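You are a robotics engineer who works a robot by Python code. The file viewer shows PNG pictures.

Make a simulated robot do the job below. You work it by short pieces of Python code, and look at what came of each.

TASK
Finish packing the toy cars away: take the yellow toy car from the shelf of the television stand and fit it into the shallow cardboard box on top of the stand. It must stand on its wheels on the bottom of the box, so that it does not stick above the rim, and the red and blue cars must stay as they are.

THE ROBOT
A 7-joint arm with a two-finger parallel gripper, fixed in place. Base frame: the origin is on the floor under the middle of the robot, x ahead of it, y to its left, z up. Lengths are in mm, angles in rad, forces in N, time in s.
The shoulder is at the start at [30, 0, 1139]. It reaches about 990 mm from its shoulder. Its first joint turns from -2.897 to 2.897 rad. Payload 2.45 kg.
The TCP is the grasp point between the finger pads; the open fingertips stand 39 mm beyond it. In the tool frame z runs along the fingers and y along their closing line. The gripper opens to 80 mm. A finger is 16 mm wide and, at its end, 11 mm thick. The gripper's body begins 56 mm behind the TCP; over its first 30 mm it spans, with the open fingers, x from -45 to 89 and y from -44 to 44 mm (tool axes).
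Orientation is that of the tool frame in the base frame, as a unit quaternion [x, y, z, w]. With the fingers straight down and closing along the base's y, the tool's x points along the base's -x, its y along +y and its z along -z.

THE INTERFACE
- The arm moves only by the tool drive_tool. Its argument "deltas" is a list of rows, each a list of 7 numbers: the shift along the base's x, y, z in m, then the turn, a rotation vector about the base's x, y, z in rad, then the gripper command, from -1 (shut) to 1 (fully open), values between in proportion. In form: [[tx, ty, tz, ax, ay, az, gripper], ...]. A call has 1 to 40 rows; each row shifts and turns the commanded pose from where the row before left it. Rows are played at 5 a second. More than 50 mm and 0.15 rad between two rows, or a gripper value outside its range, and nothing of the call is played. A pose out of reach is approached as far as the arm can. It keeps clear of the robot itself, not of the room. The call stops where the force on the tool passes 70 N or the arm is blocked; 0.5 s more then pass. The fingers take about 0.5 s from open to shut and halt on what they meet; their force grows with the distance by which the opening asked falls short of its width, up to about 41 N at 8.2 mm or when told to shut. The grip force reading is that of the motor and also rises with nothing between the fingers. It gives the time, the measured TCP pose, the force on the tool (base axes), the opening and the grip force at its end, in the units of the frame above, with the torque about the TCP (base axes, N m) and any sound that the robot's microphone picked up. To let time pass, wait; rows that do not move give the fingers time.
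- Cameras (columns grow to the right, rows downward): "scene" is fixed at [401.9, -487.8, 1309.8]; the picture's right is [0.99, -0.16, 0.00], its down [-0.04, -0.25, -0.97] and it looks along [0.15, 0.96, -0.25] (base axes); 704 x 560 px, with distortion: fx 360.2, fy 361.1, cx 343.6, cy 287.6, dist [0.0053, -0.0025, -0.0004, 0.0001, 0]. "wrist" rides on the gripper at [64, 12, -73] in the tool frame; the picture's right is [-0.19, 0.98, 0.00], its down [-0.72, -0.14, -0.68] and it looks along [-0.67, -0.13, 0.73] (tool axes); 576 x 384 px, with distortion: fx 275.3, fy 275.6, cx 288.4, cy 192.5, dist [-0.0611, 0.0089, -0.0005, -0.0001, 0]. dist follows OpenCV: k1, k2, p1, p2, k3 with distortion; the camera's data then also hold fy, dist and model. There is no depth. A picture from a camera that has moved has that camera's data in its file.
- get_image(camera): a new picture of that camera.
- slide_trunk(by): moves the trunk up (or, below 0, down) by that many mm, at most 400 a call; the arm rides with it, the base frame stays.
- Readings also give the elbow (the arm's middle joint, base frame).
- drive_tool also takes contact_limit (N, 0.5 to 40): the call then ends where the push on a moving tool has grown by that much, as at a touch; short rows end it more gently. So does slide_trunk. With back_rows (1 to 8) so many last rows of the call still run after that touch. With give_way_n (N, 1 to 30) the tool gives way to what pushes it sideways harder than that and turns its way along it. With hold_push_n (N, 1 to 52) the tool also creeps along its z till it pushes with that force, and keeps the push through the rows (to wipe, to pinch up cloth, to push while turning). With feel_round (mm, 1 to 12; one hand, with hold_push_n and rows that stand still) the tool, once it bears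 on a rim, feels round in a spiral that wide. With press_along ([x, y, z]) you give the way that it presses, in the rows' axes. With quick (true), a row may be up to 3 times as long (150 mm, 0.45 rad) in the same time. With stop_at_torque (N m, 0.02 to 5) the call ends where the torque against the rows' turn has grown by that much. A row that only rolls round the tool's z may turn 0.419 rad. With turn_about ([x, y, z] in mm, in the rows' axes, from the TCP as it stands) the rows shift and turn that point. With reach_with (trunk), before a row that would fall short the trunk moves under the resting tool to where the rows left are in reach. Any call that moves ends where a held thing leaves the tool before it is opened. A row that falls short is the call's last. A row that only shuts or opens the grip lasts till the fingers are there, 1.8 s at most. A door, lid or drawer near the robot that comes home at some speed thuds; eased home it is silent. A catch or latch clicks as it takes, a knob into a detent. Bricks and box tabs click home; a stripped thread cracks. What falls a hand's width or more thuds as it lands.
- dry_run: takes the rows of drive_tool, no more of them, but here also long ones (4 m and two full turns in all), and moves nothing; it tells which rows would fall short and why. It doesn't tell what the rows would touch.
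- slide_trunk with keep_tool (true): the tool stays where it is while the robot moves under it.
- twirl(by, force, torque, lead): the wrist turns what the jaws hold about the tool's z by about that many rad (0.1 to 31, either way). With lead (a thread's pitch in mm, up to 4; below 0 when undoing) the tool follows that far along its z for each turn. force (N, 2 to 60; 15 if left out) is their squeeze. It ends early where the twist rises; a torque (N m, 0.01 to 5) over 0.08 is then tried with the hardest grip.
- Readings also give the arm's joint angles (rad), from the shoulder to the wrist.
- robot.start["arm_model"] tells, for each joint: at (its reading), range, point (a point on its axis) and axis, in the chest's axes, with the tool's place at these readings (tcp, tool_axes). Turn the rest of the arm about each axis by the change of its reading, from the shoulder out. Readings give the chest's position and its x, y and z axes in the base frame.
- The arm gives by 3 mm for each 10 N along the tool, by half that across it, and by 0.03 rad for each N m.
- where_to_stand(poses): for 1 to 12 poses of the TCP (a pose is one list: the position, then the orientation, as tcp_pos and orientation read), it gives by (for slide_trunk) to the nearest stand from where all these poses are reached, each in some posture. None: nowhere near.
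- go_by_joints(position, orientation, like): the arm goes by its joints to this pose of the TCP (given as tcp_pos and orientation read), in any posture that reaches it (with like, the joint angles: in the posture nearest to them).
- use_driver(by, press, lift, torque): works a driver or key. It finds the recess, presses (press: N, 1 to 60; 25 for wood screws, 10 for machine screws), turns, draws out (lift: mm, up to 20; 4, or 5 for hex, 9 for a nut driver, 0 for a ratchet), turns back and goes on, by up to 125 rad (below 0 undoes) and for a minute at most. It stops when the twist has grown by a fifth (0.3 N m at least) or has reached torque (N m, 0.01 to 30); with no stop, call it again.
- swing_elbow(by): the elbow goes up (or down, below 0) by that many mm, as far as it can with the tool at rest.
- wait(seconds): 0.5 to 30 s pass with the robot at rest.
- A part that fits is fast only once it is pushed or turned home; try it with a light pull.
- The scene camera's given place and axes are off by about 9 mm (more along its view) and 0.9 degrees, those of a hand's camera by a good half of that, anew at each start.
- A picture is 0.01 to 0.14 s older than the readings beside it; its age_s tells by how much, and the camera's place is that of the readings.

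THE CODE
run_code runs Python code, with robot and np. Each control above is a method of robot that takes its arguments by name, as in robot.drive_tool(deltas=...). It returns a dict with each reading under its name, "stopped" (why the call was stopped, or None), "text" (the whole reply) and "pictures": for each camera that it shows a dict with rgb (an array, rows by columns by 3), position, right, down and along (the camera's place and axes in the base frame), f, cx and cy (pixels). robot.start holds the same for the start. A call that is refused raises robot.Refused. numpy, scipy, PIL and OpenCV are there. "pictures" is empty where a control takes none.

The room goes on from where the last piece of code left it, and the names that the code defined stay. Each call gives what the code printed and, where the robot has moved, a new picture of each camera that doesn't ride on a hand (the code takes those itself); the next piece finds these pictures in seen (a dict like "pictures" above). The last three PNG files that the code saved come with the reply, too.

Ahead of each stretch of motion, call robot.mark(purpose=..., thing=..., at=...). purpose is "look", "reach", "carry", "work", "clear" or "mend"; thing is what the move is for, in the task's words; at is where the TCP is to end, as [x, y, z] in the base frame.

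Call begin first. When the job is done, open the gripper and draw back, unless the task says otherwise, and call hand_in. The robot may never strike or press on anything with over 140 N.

Request:
begin()

```text
The code runs in /workdir/runs/start0.
time: 0.0
tcp_pos: [293.2, 271.9, 1002.4]
orientation: [0.001, 1.0, 0.0, 0.0]
wrist_force: [-0.4, 0.4, 0.3]
wrist_torque: [0.01, 0.0, -0.01]
finger_gap: 79.8
finger_force: 0.0
joint angles: [-0.876, 0.304, -0.08, 2.323, 0.049, 0.515, 0.759]
elbow: [133.1, 117.6, 1515.2]
trunk travel left (down, up): [-167.0, 373.0]
chest position: [1.2, -0.4, 1138.0]
chest axes: [[1.0, 0.0, -0.0003], [0.0, 1.0, -0.0001], [0.0003, 0.0001, 1.0]]
at 0 s; pictures: scene
```

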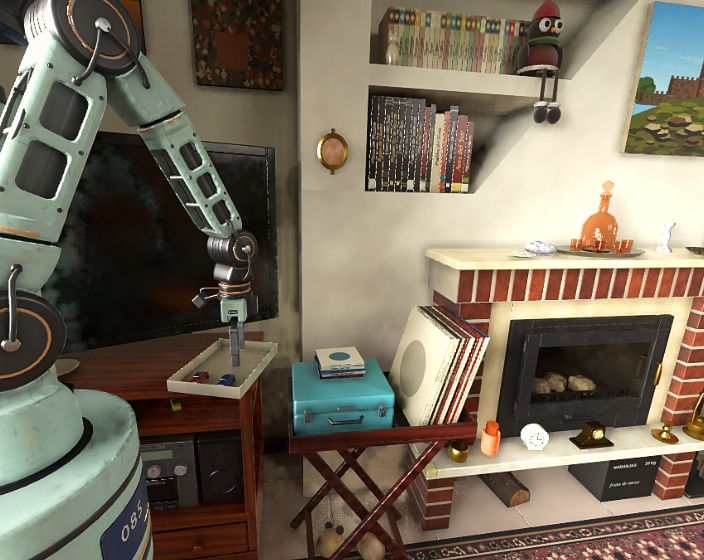

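```python
from PIL import Image
import cv2
print(robot.start.keys())
print(robot.start['arm_model'])
s=robot.get_image(camera='scene'); w=robot.get_image(camera='wrist')
S=s['pictures']['scene']; W=w['pictures']['wrist']
print({k:v for k,v in S.items() if k!='rgb'});print({k:v for k,v in W.items() if k!='rgb'})
Image.fromarray(S['rgb']).crop((120,280,320,460)).resize((1200,1080),Image.LANCZOS).save('s.png')
Image.fromarray(W['rgb']).resize((1152,768),Image.LANCZOS).save('w.png')
```

```text
dict_keys(['stopped', 'text', 'time', 'tcp_pos', 'orientation', 'wrist_force', 'wrist_torque', 'finger_gap', 'finger_force', 'joint angles', 'elbow', 'trunk travel left (down, up)', 'chest position', 'chest axes', 'pictures', 'arm_model'])
{'at': [-0.8765, 0.30369, -0.07994, 2.32356, 0.048, 0.51522, 0.75835], 'range': [[-2.86234, 2.86234], [-1.46608, 2.05949], [-2.56563, 2.56563], [0.03491, 2.56563], [-2.86234, 2.86234], [-2.00713, 2.00713], [-3.00197, 3.00197]], 'point': [[29.8, -0.1, -172.8], [29.7, -0.1, 0.3], [53.0, 27.8, 116.4], [133.7, 119.9, 375.6], [200.3, 185.6, 290.8], [291.5, 271.9, 69.4], [291.6, 271.9, -0.6]], 'axis': [[0.0003, 0.0001, -1.0], [-0.7685, 0.6398, -0.0001], [0.1911, 0.2297, 0.9543], [-0.7173, 0.6964, -0.024], [0.3584, 0.3392, -0.8698], [-0.6877, 0.726, -0.0003], [0.0008, 0.0003, -1.0]], 'slides': [False, False, False, False, False, False, False], 'tcp': [291.7, 272.0, -134.3], 'tool_axes': [[-1.0, 0.0, -0.0008], [0.0, 1.0, 0.0003], [0.0008, 0.0003, -1.0]]}
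{'position': array([ 401.9, -487.8, 1309.8]), 'right': array([ 0.9879, -0.1553,  0.    ]), 'down': array([-0.0389, -0.2476, -0.9681]), 'along': array([ 0.1504,  0.9563, -0.2506]), 'f': 360.2, 'cx': 343.6, 'cy': 287.6, 'fy': 361.1, 'dist': array([ 0.0053, -0.0025, -0.0004,  0.0001,  0.    ]), 'model': 'radial', 'age_s': 0.035}
{'position': array([ 228.2,  283.1, 1075.9]), 'right': array([ 1.921e-01,  9.813e-01, -2.000e-04]), 'down': array([ 0.7182, -0.1404,  0.6815]), 'along': array([ 0.6688, -0.1311, -0.7318]), 'f': 275.3, 'cx': 288.4, 'cy': 192.5, 'fy': 275.6, 'dist': array([-0.0611,  0.0089, -0.0005, -0.0001,  0.    ]), 'model': 'radial', 'age_s': 0.042}
at 0 s; pictures: s.png, w.png
```

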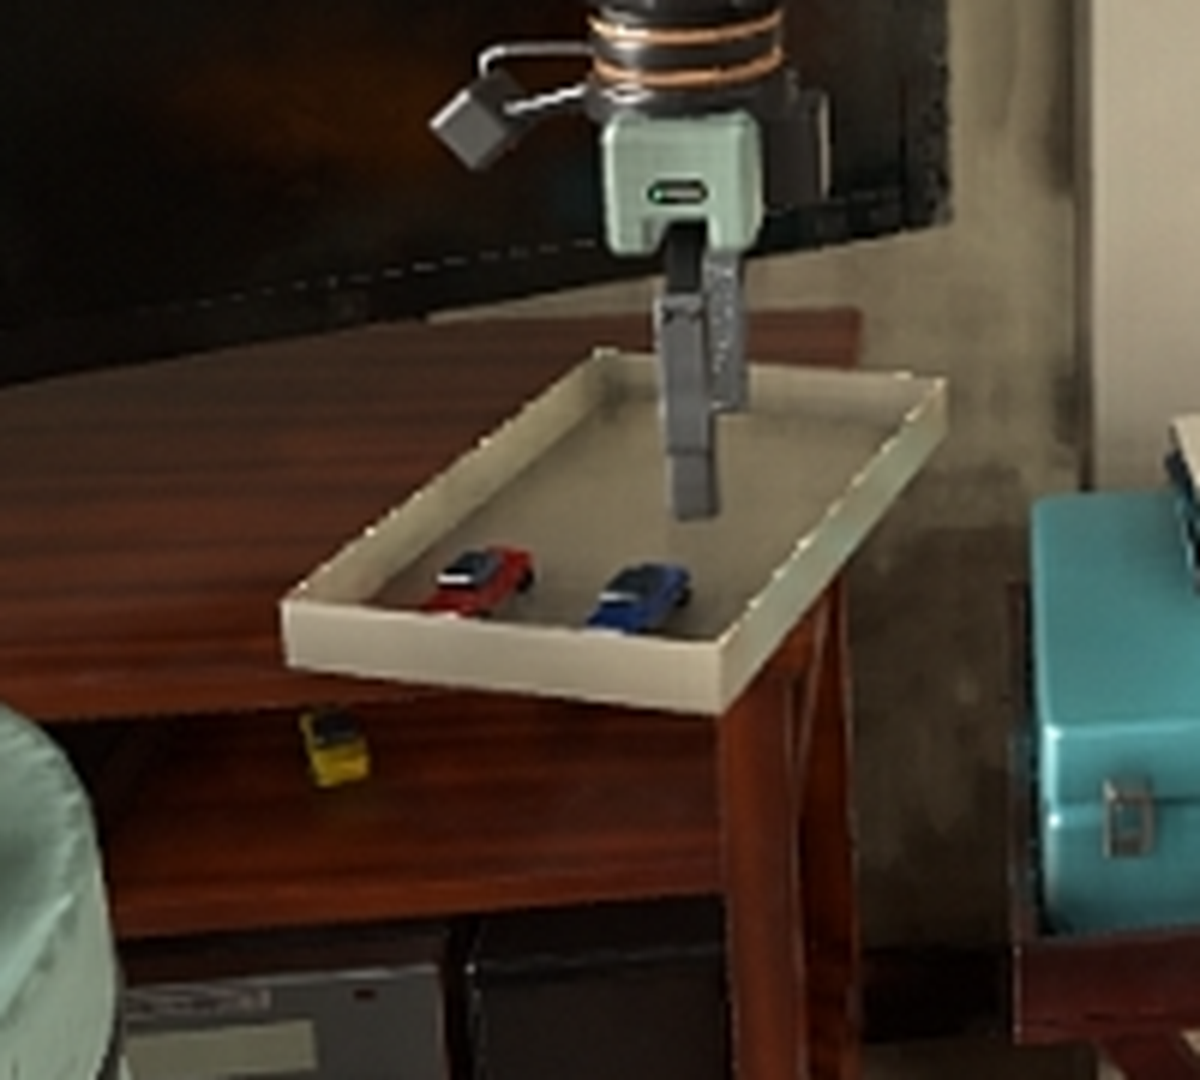

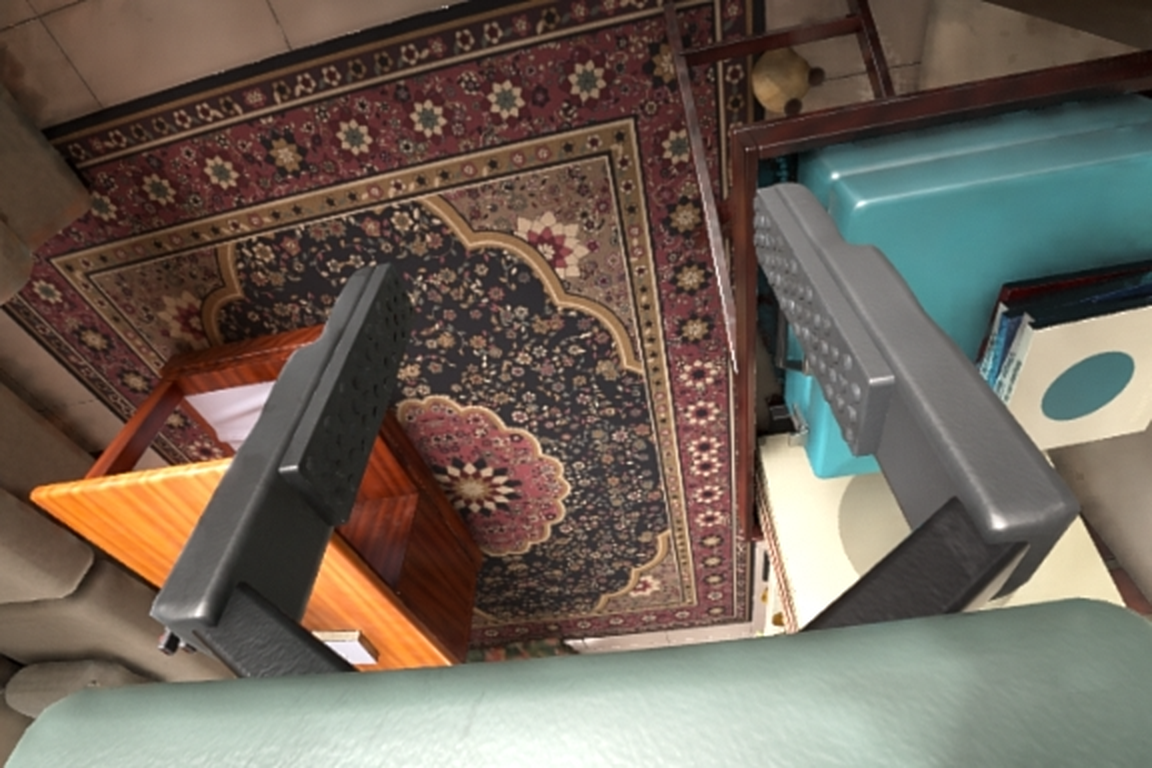

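```python
from scipy.spatial.transform import Rotation as R
def Kof(P): return np.array([[P['f'],0,P['cx']],[0,P['fy'],P['cy']],[0,0,1.]])
def ray(P,u,v):
    x,y=cv2.undistortPoints(np.array([[[u,v]]],float),Kof(P),np.array(P['dist'],float))[0,0]
    d=x*np.array(P['right'])+y*np.array(P['down'])+np.array(P['along']); return d/np.linalg.norm(d)
def hit(P,u,v,val,ax=2):
    d=ray(P,u,v);o=np.array(P['position']);return o+d*(val-o[ax])/d[ax]
def proj(P,X):
    X=np.atleast_2d(np.array(X,float))-P['position']
    c=np.stack([X@P['right'],X@P['down'],X@P['along']],1)
    return cv2.projectPoints(c,np.zeros(3),np.zeros(3),Kof(P),np.array(P['dist'],float))[0][:,0]
def tri(obs):
    A=np.zeros((3,3));b=np.zeros(3)
    for P,u,v in obs:
        d=ray(P,u,v);M=np.eye(3)-np.outer(d,d);A+=M;b+=M@P['position']
    X=np.linalg.solve(A,b)
    return X,[np.round(proj(P,X)[0]-[u,v],1) for P,u,v in obs]
def crop(P,box,sc,name,gamma=1,grid=10):
    from PIL import ImageDraw
    a=(255*(P['rgb']/255.)**gamma).astype(np.uint8)
    im=Image.fromarray(a).crop(box).resize(((box[2]-box[0])*sc,(box[3]-box[1])*sc),Image.BICUBIC)
    d=ImageDraw.Draw(im)
    for u in range(-(-box[0]//grid)*grid,box[2],grid):
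        x=(u-box[0]+.5)*sc; d.line([(x,0),(x,8)],fill='cyan'); d.text((x+2,8),str(u),fill='cyan')
    for v in range(-(-box[1]//grid)*grid,box[3],grid):
        y=(v-box[1]+.5)*sc; d.line([(0,y),(8,y)],fill='cyan'); d.text((10,y-4),str(v),fill='cyan')
    im.save(name); return im
np.set_printoptions(precision=3,suppress=True)
crop(S,(40,280,420,560),3,'s.png',0.6,20)
crop(S,(150,370,250,440),12,'s2.png',0.6,5)
print('table corner',tri([(S,289.5,437),(W,367,64)]))
print('tcp proj',proj(S,[293.2,271.9-45,1002.4-39]),proj(S,[293.2,271.9+45,1002.4-39]))
for uv in [(275,450),(303,530),(255,560),(600,505)]: print(uv,hit(S,*uv,0))
for y in (450,500,550,600,650,700):
    print(y,[hit(S,*uv,y,1).round() for uv in [(145,392),(145,399),(145,426),(145,435),(240,428),(176,409),(167,381),(240,388)]])
```

```text
table corner (array([382.638, 370.602, 668.982]), [array([-2. ,  1.4]), array([1.7, 4.2])])
tcp proj [[239.228 365.501]] [[243.934 347.933]]
(275, 450) [ 296.625 1182.591    0.   ]
(303, 530) [420.925 688.063   0.   ]
(255, 560) [239.423 592.109   0.   ]
(600, 505) [1705.543  609.31     0.   ]
450 [array([ 11., 450., 797.]), array([  8., 450., 777.]), array([ -3., 450., 695.]), array([ -6., 450., 667.]), array([248., 450., 660.]), array([ 83., 450., 739.]), array([ 69., 450., 825.]), array([257., 450., 787.])]
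500 [array([-10., 500., 770.]), array([-13., 500., 748.]), array([-24., 500., 662.]), array([-28., 500., 632.]), array([240., 500., 625.]), array([ 66., 500., 708.]), array([ 51., 500., 799.]), array([249., 500., 759.])]
550 [array([-31., 550., 743.]), array([-34., 550., 720.]), array([-46., 550., 629.]), array([-50., 550., 598.]), array([231., 550., 591.]), array([ 49., 550., 678.]), array([ 34., 550., 773.]), array([241., 550., 731.])]
600 [array([-52., 600., 715.]), array([-55., 600., 691.]), array([-67., 600., 596.]), array([-71., 600., 564.]), array([223., 600., 556.]), array([ 32., 600., 647.]), array([ 16., 600., 747.]), array([233., 600., 703.])]
650 [array([-73., 650., 688.]), array([-76., 650., 663.]), array([-89., 650., 563.]), array([-93., 650., 529.]), array([215., 650., 521.]), array([ 15., 650., 617.]), array([ -2., 650., 721.]), array([226., 650., 675.])]
700 [array([-94., 700., 661.]), array([-97., 700., 634.]), array([-110.,  700.,  531.]), array([-115.,  700.,  495.]), array([207., 700., 487.]), array([ -3., 700., 586.]), array([-19., 700., 695.]), array([218., 700., 648.])]
at 0 s; pictures: s.png, s2.png
```

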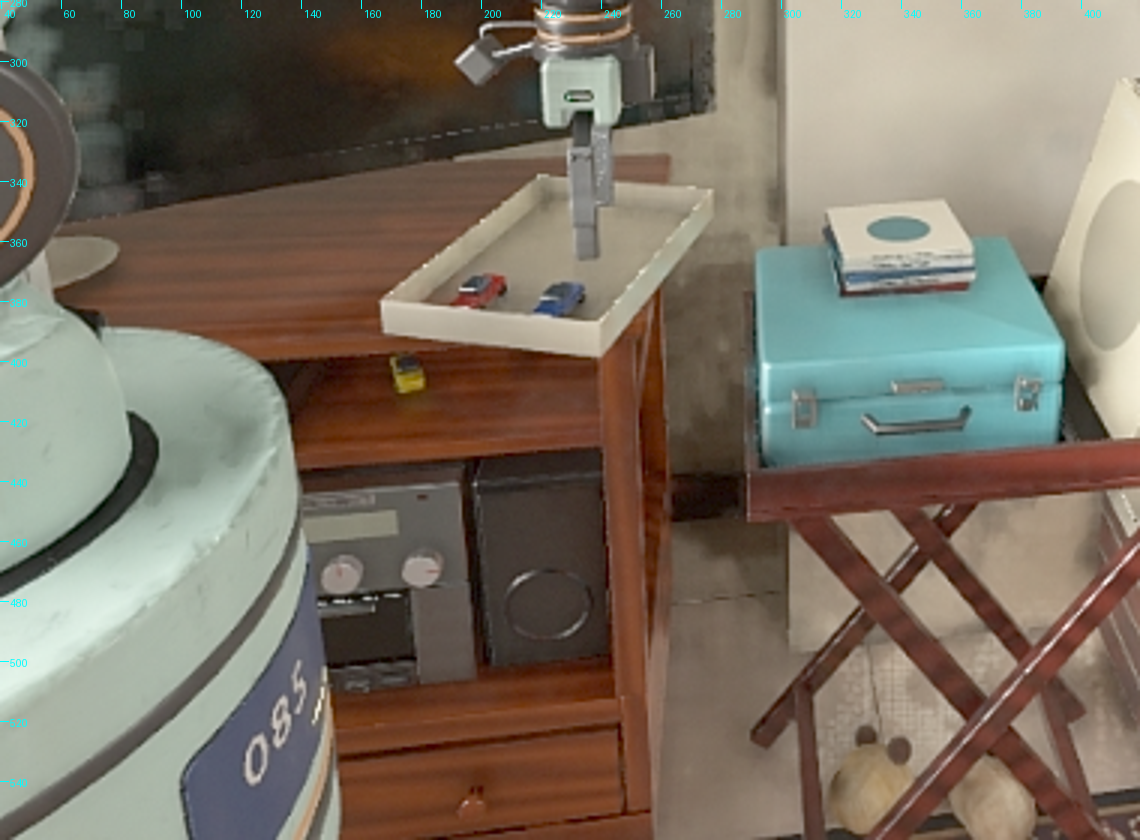

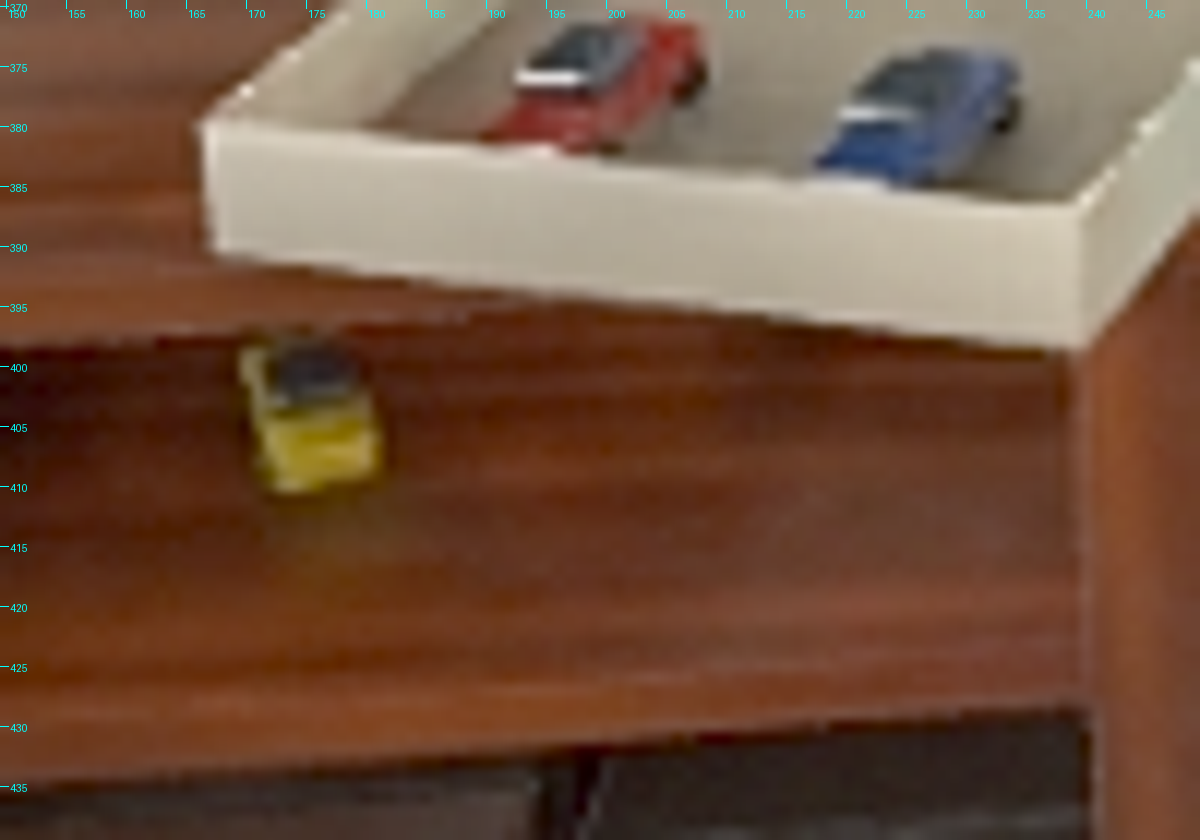

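```python
from scipy.spatial.transform import Slerp
from scipy.interpolate import CubicSpline, PchipInterpolator
def ori(head,pitch,roll=0):
    # head: deg left of +y ; pitch: deg below horizontal ; tool x up
    h,p=np.radians(head),np.radians(pitch)
    f=np.array([-np.sin(h),np.cos(h),0]);u=np.array([0,0,1.])
    z=f*np.cos(p)-u*np.sin(p);x=f*np.sin(p)+u*np.cos(p);y=np.cross(z,x)
    return R.from_matrix(np.stack([x,y,z],1))*R.from_rotvec([0,0,np.radians(roll)])
last=robot.start
def cur(): return np.array(last['tcp_pos'],float),R.from_quat(last['orientation'])
def plan(wps,g0,g1=None,vmax=35,wmax=0.11,start=None,nmin=3):
    p0,r0=start or cur()
    ps=[p0]+[np.array(w[0],float) for w in wps]; rs=[r0]+[w[1] for w in wps]
    seg=[max(np.linalg.norm(ps[i+1]-ps[i])/vmax,(rs[i+1]*rs[i].inv()).magnitude()/wmax,1e-3) for i in range(len(wps))]
    T=np.r_[0,np.cumsum(seg)]
    sp=PchipInterpolator(T,np.array(ps)) if len(ps)>2 else (lambda t: ps[0]+np.outer(np.array(t)/T[-1],ps[1]-ps[0]))
    sl=Slerp(T,R.concatenate(rs))
    n=max(nmin,int(np.ceil(T[-1]))+2)
    v=np.minimum(np.minimum(np.arange(1,n+1),np.arange(n,0,-1))/3.,1)
    t=np.clip(np.r_[0,np.cumsum(v)]/v.sum()*T[-1],0,T[-1])
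    P=sp(t);Q=sl(t)
    g1=g0 if g1 is None else g1
    rows=[[*((P[i+1]-P[i])/1000),*(Q[i+1]*Q[i].inv()).as_rotvec(),g0+(g1-g0)*(i+1)/n] for i in range(n)]
    return [[float(a) for a in r] for r in rows]
def drive(rows,**k):
    global last
    last=robot.drive_tool(deltas=rows,**k); print(last['text']); return last
rows=plan([((180,365,900),ori(25,25))],1)
print(len(rows)); print(robot.dry_run(deltas=rows)['text'])
rows2=plan([((180,365,900),ori(25,25)),((130,390,720),ori(25,10)),((50,570,680),ori(25,10))],1)
print(len(rows2)); print(robot.dry_run(deltas=rows2)['text'])
print(robot.where_to_stand(poses=[[130,390,720,*ori(25,10).as_quat()],[50,570,680,*ori(25,10).as_quat()],[180,600,790,*ori(-15,30).as_quat()]])['text'])
```

```text
17
every row is in reach
28
every row is in reach
by: 0.0
at 0 s; pictures: scene
```

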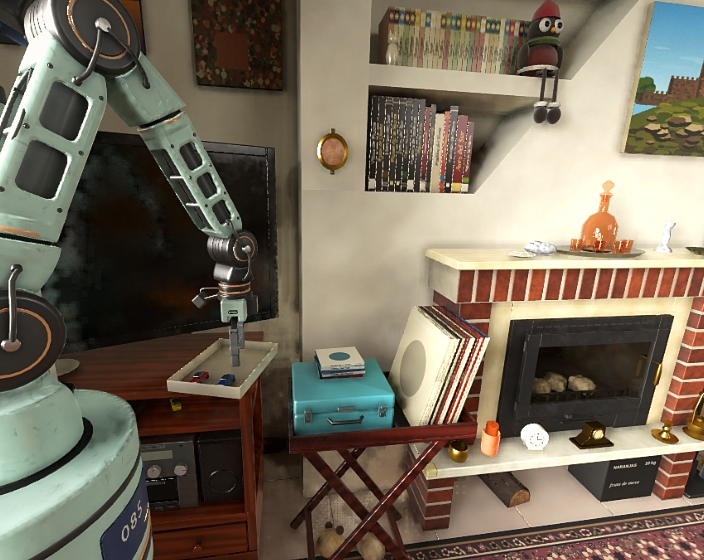

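```python
robot.mark(purpose='reach',thing='yellow toy car',at=[180,365,900])
drive(rows)
W1=robot.get_image(camera='wrist')['pictures']['wrist']; S1=robot.get_image(camera='scene')['pictures']['scene']
L1=last
crop(W1,(0,0,576,384),2,'w.png',0.8,20)
```

```text
time: 4.0
tcp_pos: [180.6, 365.2, 900.2]
orientation: [0.453, 0.712, 0.287, -0.453]
wrist_force: [0.2, -0.1, 0.3]
wrist_torque: [0.01, 0.01, 0.01]
finger_gap: 79.8
finger_force: 0.0
joint angles: [-0.112, 1.051, 0.593, 2.456, 1.932, 0.677, -0.454]
elbow: [396.1, 61.2, 1311.4]
joints allow a turn about the tool's z of: [4.538, -2.793]
trunk travel left (down, up): [-167.0, 373.0]
chest position: [1.4, -0.6, 1138.0]
chest axes: [[1.0, 0.0, -0.0005], [0.0, 1.0, 0.0], [0.0005, 0.0, 1.0]]
at 4 s; pictures: scene, w.png
```

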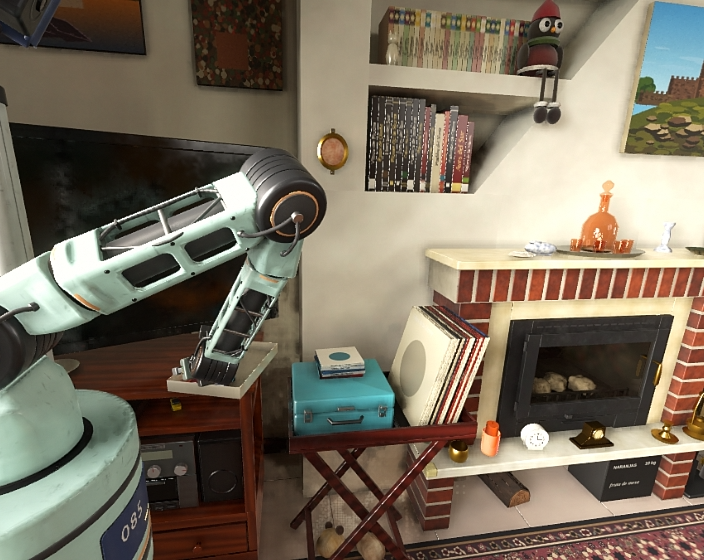

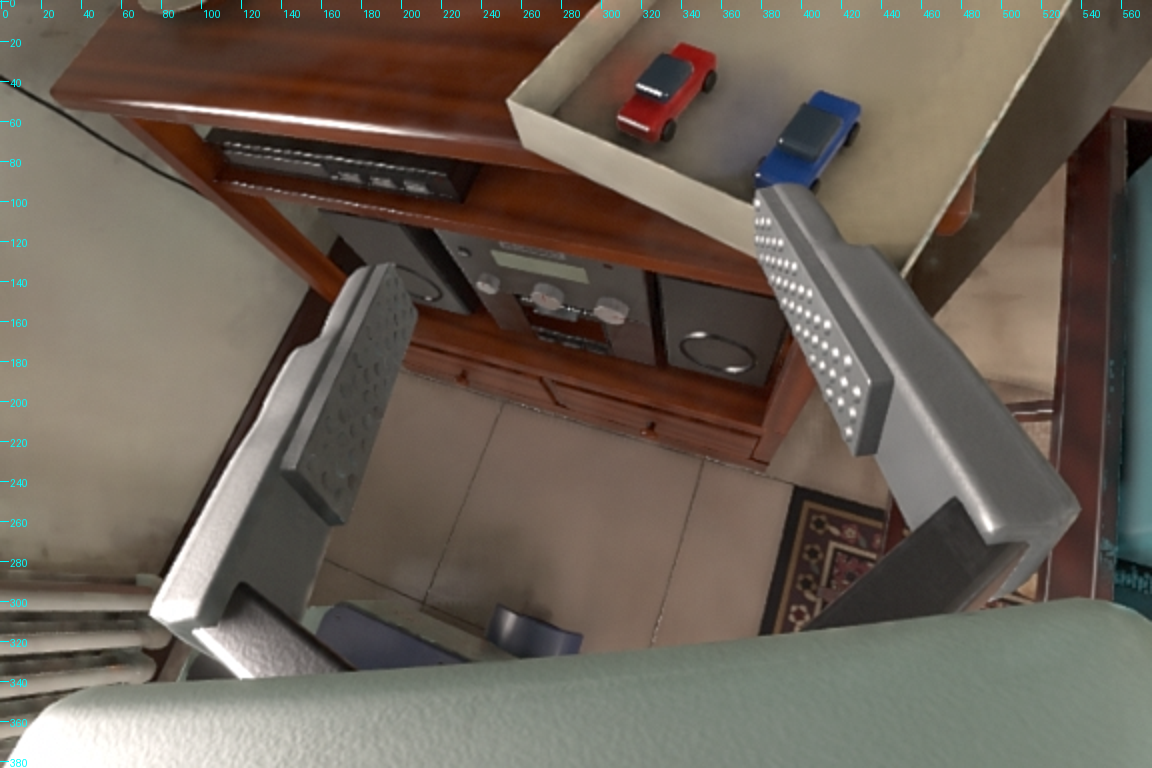

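```python
print({k:v for k,v in W1.items() if k!='rgb'})
crop(W1,(220,0,520,200),4,'w.png',0.7,10)
crop(W1,(0,20,300,220),4,'w2.png',0.6,10)
print('box FL top',tri([(S,166.2,379.8),(W1,253.5,49.5)]))
print('box FL bot',tri([(S,167.3,390.5),(W1,261,72.5)]))
print('knob R',tri([(S,180,469),(W1,305,155.5)]))
print('knob M',tri([(S,153,471),(W1,272,149)]))
print('drawer knob',tri([(S,196.5,547),(W1,323,215.5)]))
print('red roof',tri([(S,197.5,373.5),(W1,333,35)]))
print('blue roof',tri([(S,224.5,376),(W1,405,63)]))
print('floor corner',hit(W1,383,234,0),hit(W1,205,185,0))
```

```text
{'position': array([208.3, 335. , 989.7]), 'right': array([ 0.924,  0.341, -0.175]), 'down': array([ 0.262, -0.895, -0.361]), 'along': array([-0.28 ,  0.287, -0.916]), 'f': 275.3, 'cx': 288.4, 'cy': 192.5, 'fy': 275.6, 'dist': array([-0.061,  0.009, -0.001, -0.   ,  0.   ]), 'model': 'radial', 'age_s': 0.053}
box FL top (array([ 29.427, 568.282, 764.177]), [array([1.5, 1. ]), array([-3.7, -2.8])])
box FL bot (array([ 30.602, 564.408, 730.81 ]), [array([1.8, 0.8]), array([-3.9, -2.3])])
knob R (array([ 24.609, 618.645, 406.352]), [array([ 3.6, -0.2]), array([-4.6, -0.7])])
knob M (array([-59.965, 614.292, 411.222]), [array([3.5, 0.4]), array([-4.2, -1.3])])
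drawer knob (array([ 69.877, 555.95 , 140.968]), [array([ 4.6, -1.3]), array([-4.6, -0.4])])
red roof (array([115.396, 600.13 , 764.754]), [array([ 2.4, -0.1]), array([-6.1, -0.6])])
blue roof (array([202.117, 558.515, 774.373]), [array([ 1.7, -1.1]), array([-6. ,  2.6])])
floor corner [285.486 593.788   0.   ] [-450.887  576.391    0.   ]
at 4 s; pictures: w.png, w2.png
```

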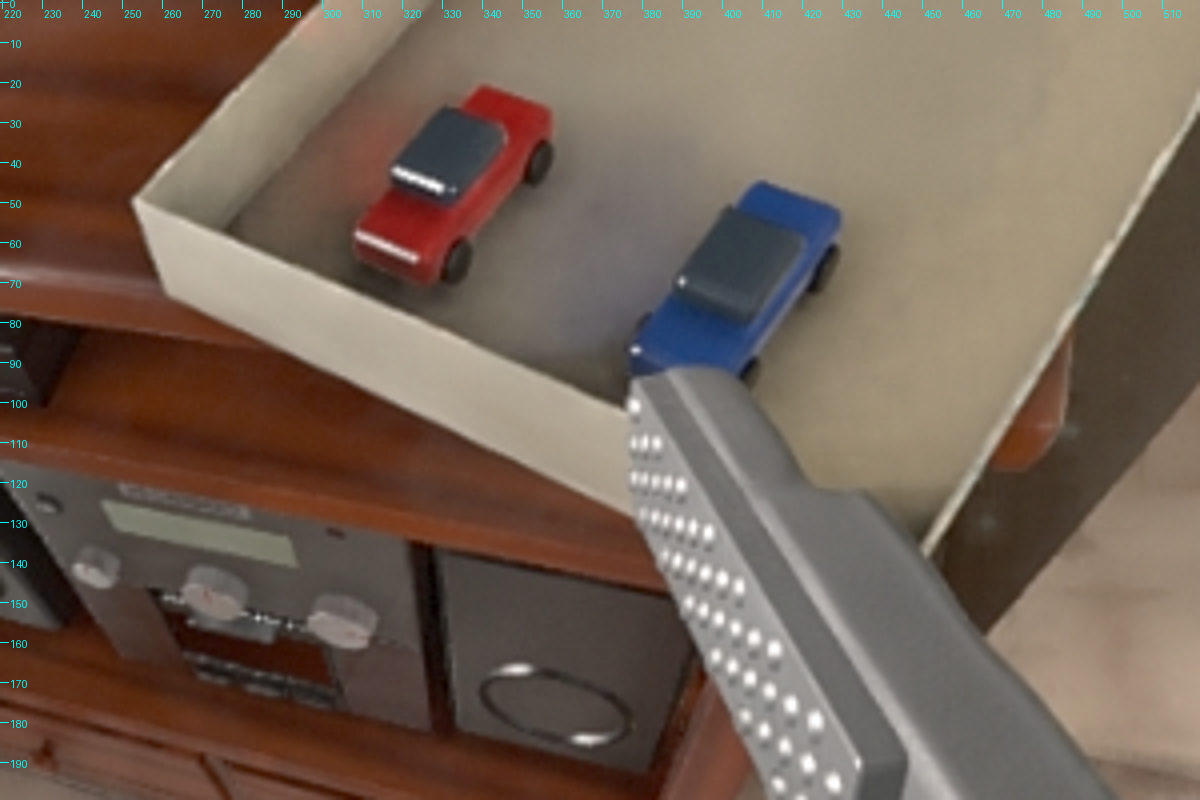

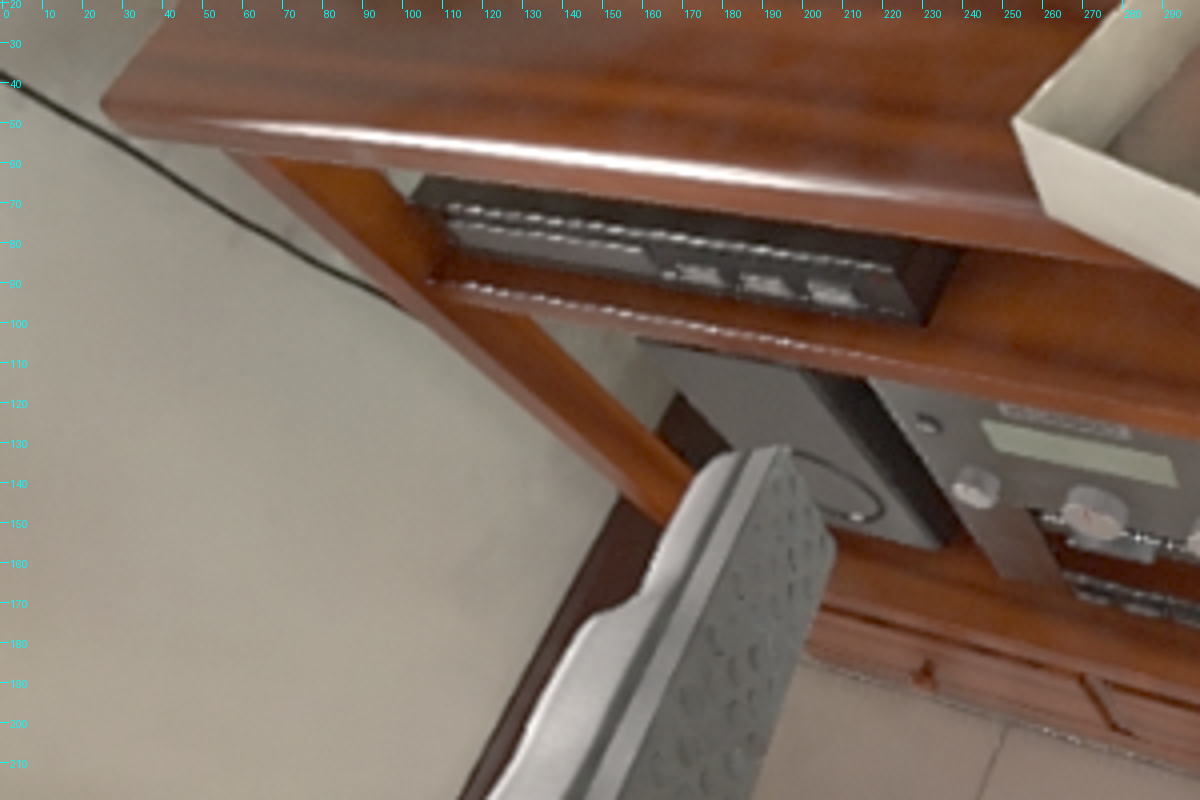

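```python
crop(S,(180,225,280,375),8,'s.png',0.5,5)
T0=np.array([293.2,271.9,1002.4])
for name,uv,y in [('tip near',(235.5,366),-46),('tip far',(241.5,348),46),('cam tip',(191.3,300.5),0),('cam low',(198.5,308),0),('cam top',(203,291),0),('body L',(220.5,321.5),-44),('body R',(246,321.5),-44),('body top',(221,299),-44),('dark low',(258,316.5),0),('dark top',(258,295),0),('ring L',(218,285),0),('ring R',(250,285),0)]:
    X=hit(S,uv[0]+3.2,uv[1],T0[1]+y,1)-T0
    print(name,'tool x',-X[0].round(),'z',-X[2].round())
for nm,pts in [('top front lower edge',[(145,398.8),(165,397.5),(190,395.5)])]:
    print(nm,[hit(S,*p,570,1).round() for p in pts])
print([hit(W1,*p,705).round() for p in [(60,57),(150,67),(230,79),(280,86)]])
print([hit(W1,*p,600).round() for p in [(115,91),(200,105),(300,123),(380,137)]])
```

```text
tip near tool x 1.0 z 40.0
tip far tool x -2.0 z 40.0
cam tip tool x 86.0 z -93.0
cam low tool x 74.0 z -76.0
cam top tool x 61.0 z -113.0
body L tool x 24.0 z -59.0
body R tool x -26.0 z -56.0
body top tool x 19.0 z -106.0
dark low tool x -47.0 z -51.0
dark top tool x -50.0 z -99.0
ring L tool x 30.0 z -124.0
ring R tool x -35.0 z -122.0
top front lower edge [array([-42., 570., 709.]), array([ 15., 570., 708.]), array([ 87., 570., 708.])]
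[array([-397.,  559.,  705.]), array([-173.,  565.,  705.]), array([-21., 565., 705.]), array([ 57., 566., 705.])]
[array([-366.,  573.,  600.]), array([-140.,  578.,  600.]), array([ 65., 582., 600.]), array([198., 587., 600.])]
at 4 s; pictures: s.png
```

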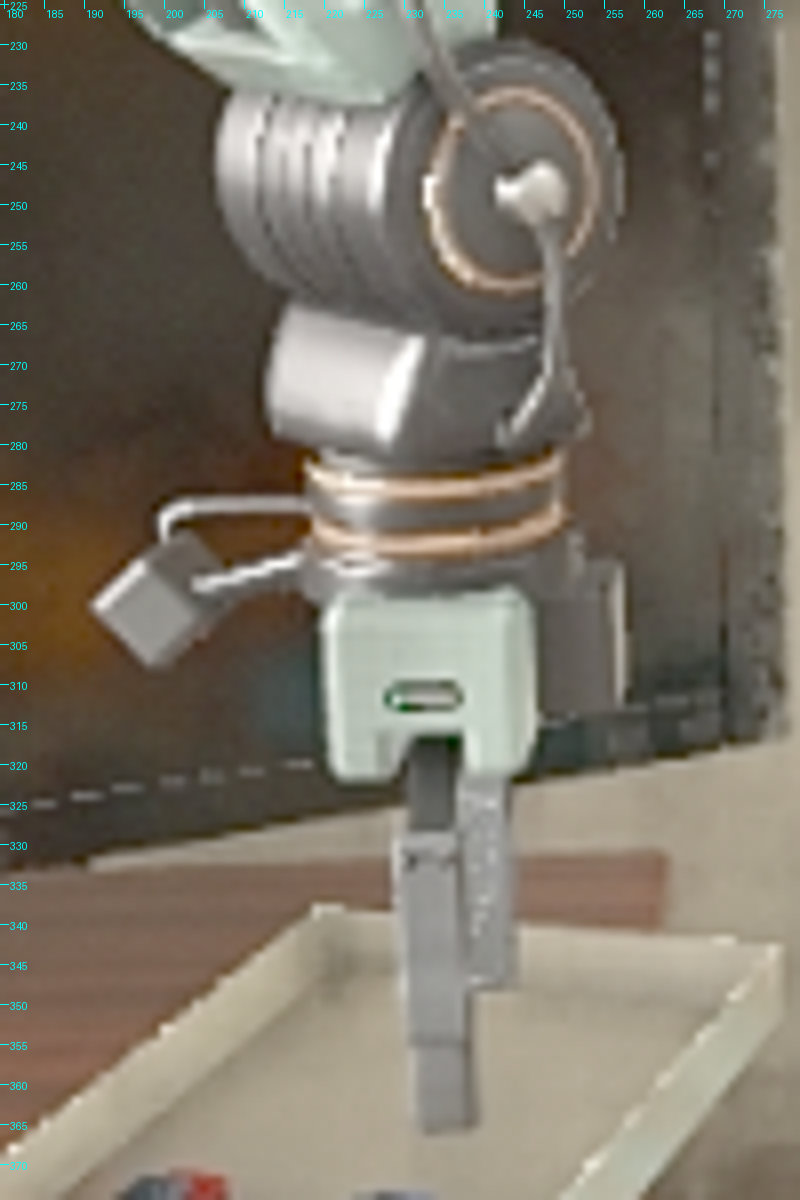

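```python
rows=plan([((150,395,790),ori(24,14)),((105,450,690),ori(23,5))],1,0.45,vmax=30)
print(len(rows)); d=robot.dry_run(deltas=rows)['text']; print(d)
if d.startswith('every'):
    robot.mark(purpose='reach',thing='yellow toy car',at=[105,450,690])
    drive(rows)
    W2=robot.get_image(camera='wrist')['pictures']['wrist']; S2=robot.get_image(camera='scene')['pictures']['scene']
    L2=last
    crop(W2,(0,0,576,384),2,'w.png',0.8,20)
```

```text
11
every row is in reach
time: 6.9
tcp_pos: [104.0, 449.8, 690.5]
orientation: [0.406, 0.614, 0.375, -0.564]
wrist_force: [-0.3, 0.2, 0.3]
wrist_torque: [-0.01, 0.01, -0.03]
finger_gap: 57.3
finger_force: 0.1
joint angles: [-0.319, 1.836, 0.513, 1.871, 1.716, 0.969, -0.602]
elbow: [388.3, 137.9, 997.9]
joints allow a turn about the tool's z of: [3.491, -2.443]
trunk travel left (down, up): [-167.0, 373.0]
chest position: [1.3, -0.5, 1138.0]
chest axes: [[1.0, 0.0, -0.0003], [0.0, 1.0, -0.0001], [0.0003, 0.0001, 1.0]]
at 7 s; pictures: scene, w.png
```

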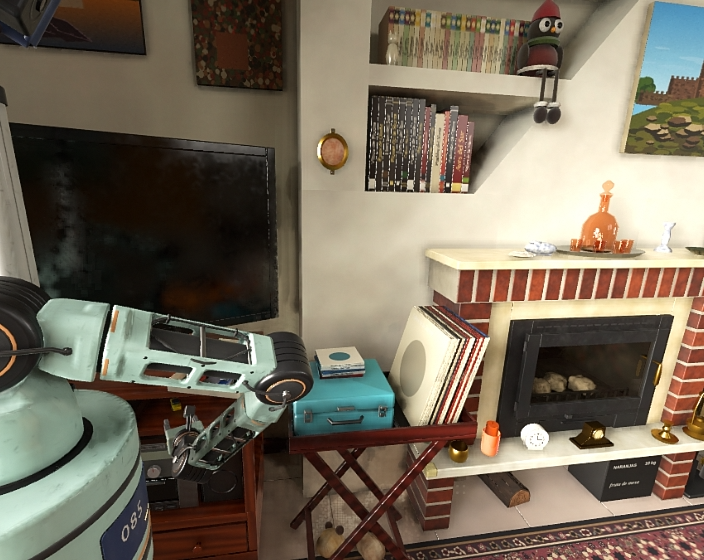

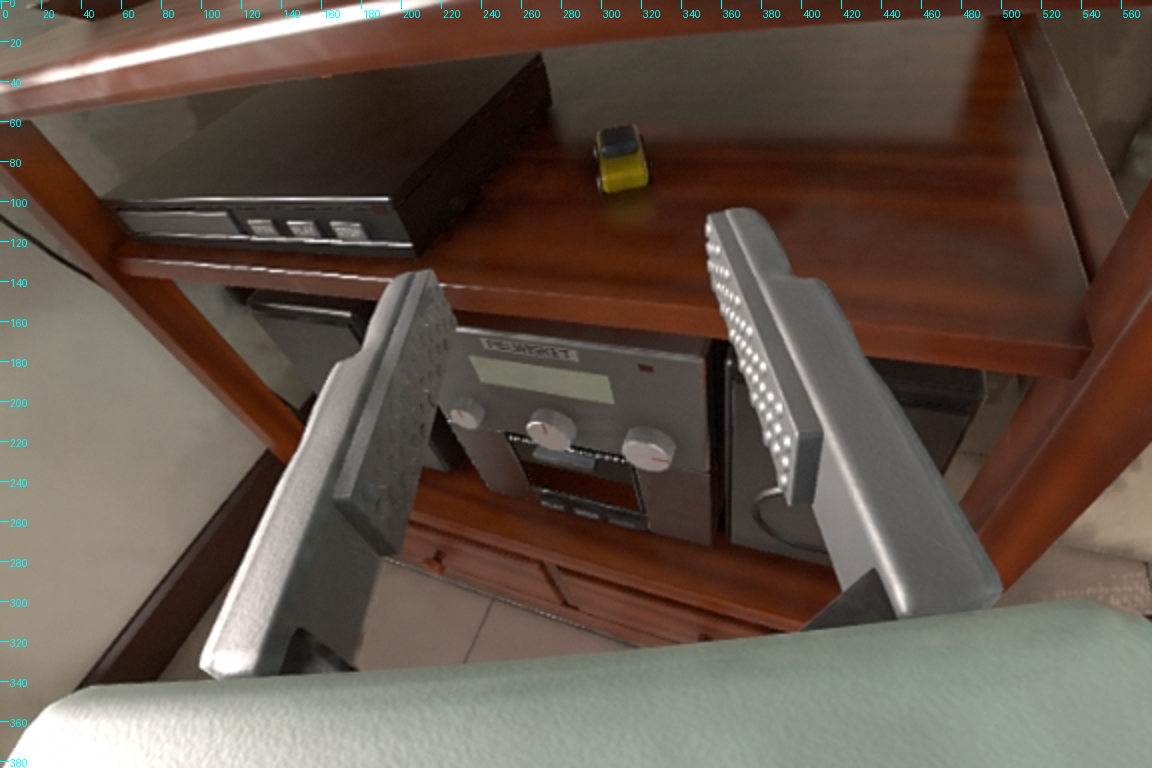

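```python
print({k:v for k,v in W2.items() if k!='rgb'})
crop(W2,(280,50,345,110),16,'a.png',0.5,5)
crop(W2,(100,85,400,330),4,'b.png',0.55,10)
crop(W1,(150,65,400,245),5,'c.png',0.55,10)
```

```text
{'position': array([141.6, 391.7, 759.8]), 'right': array([ 0.911,  0.367, -0.189]), 'down': array([ 0.159, -0.735, -0.659]), 'along': array([-0.381,  0.57 , -0.728]), 'f': 275.3, 'cx': 288.4, 'cy': 192.5, 'fy': 275.6, 'dist': array([-0.061,  0.009, -0.001, -0.   ,  0.   ]), 'model': 'radial', 'age_s': 0.037}
at 7 s; pictures: a.png, b.png, c.png
```

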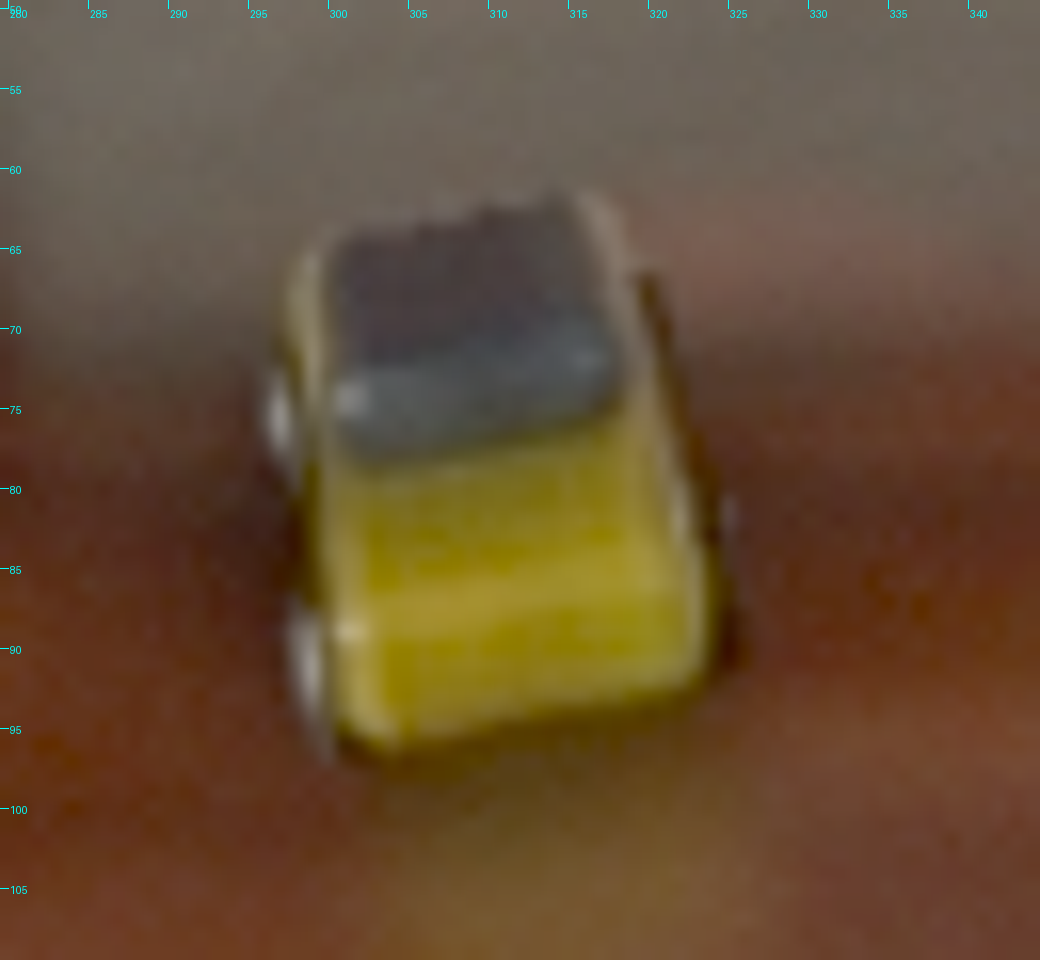

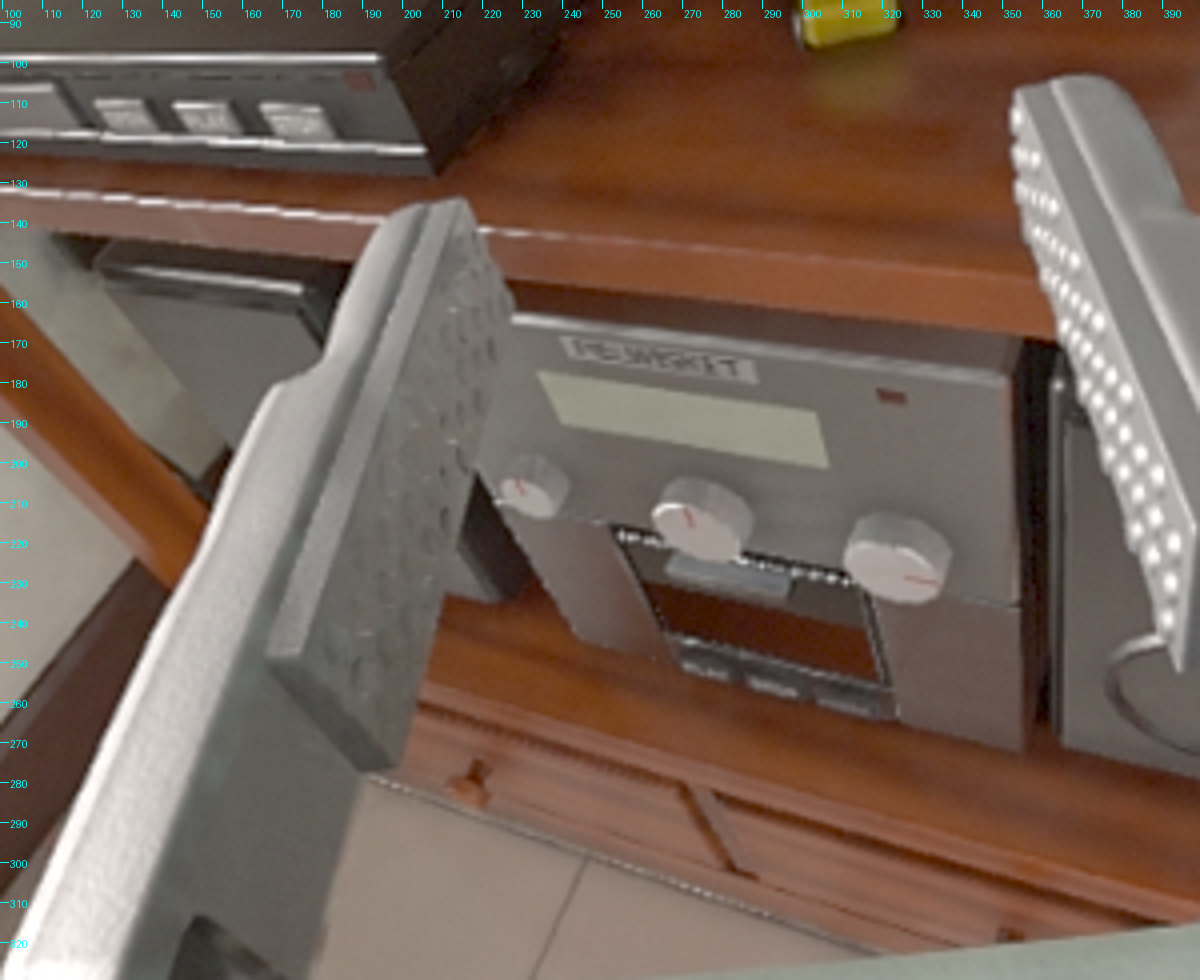

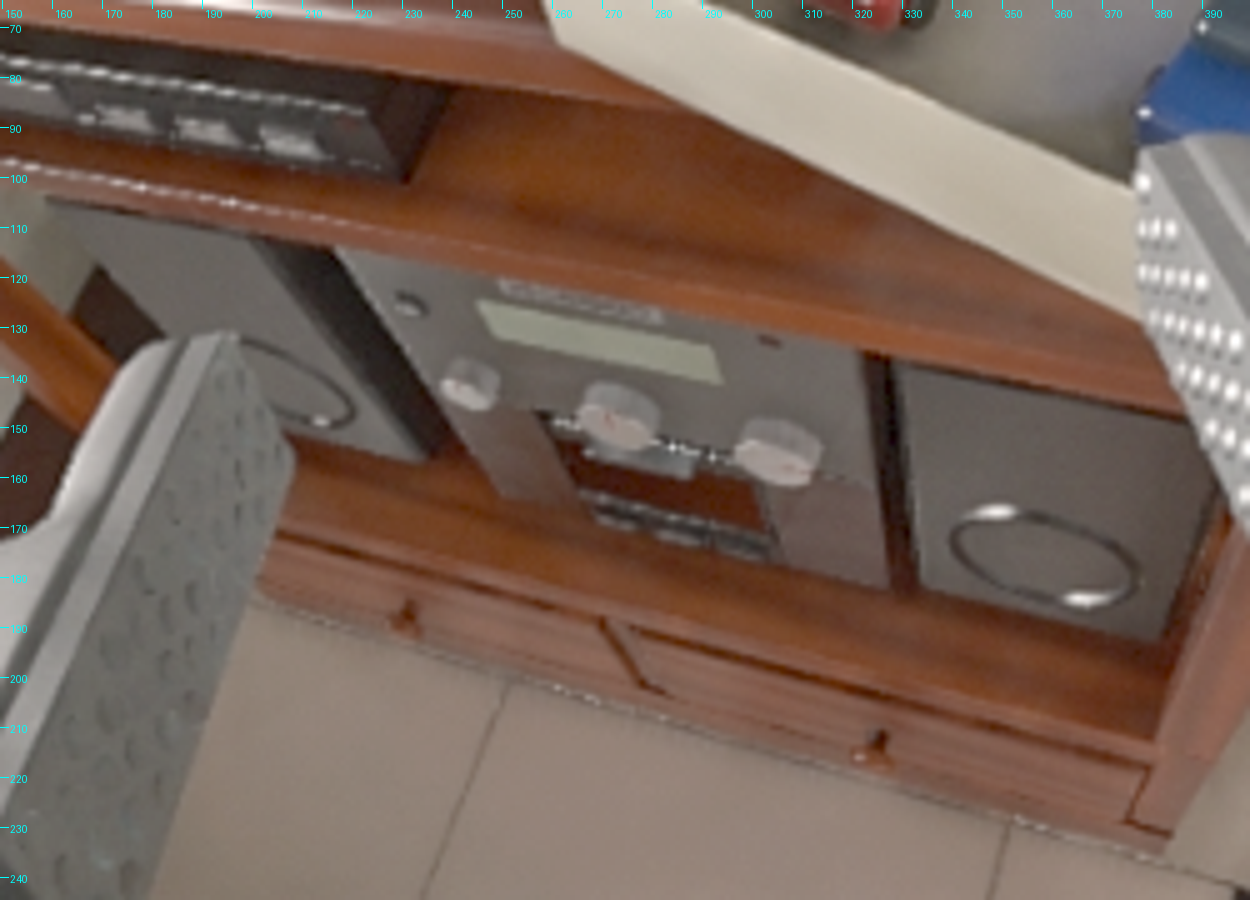

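```python
crop(S,(130,385,275,560),7,'a.png',0.55,5)
crop(W2,(376,0,576,220),5,'b.png',0.55,10)
crop(W2,(0,0,300,160),4,'c.png',0.55,10)
```

```text
at 7 s; pictures: a.png, b.png, c.png
```

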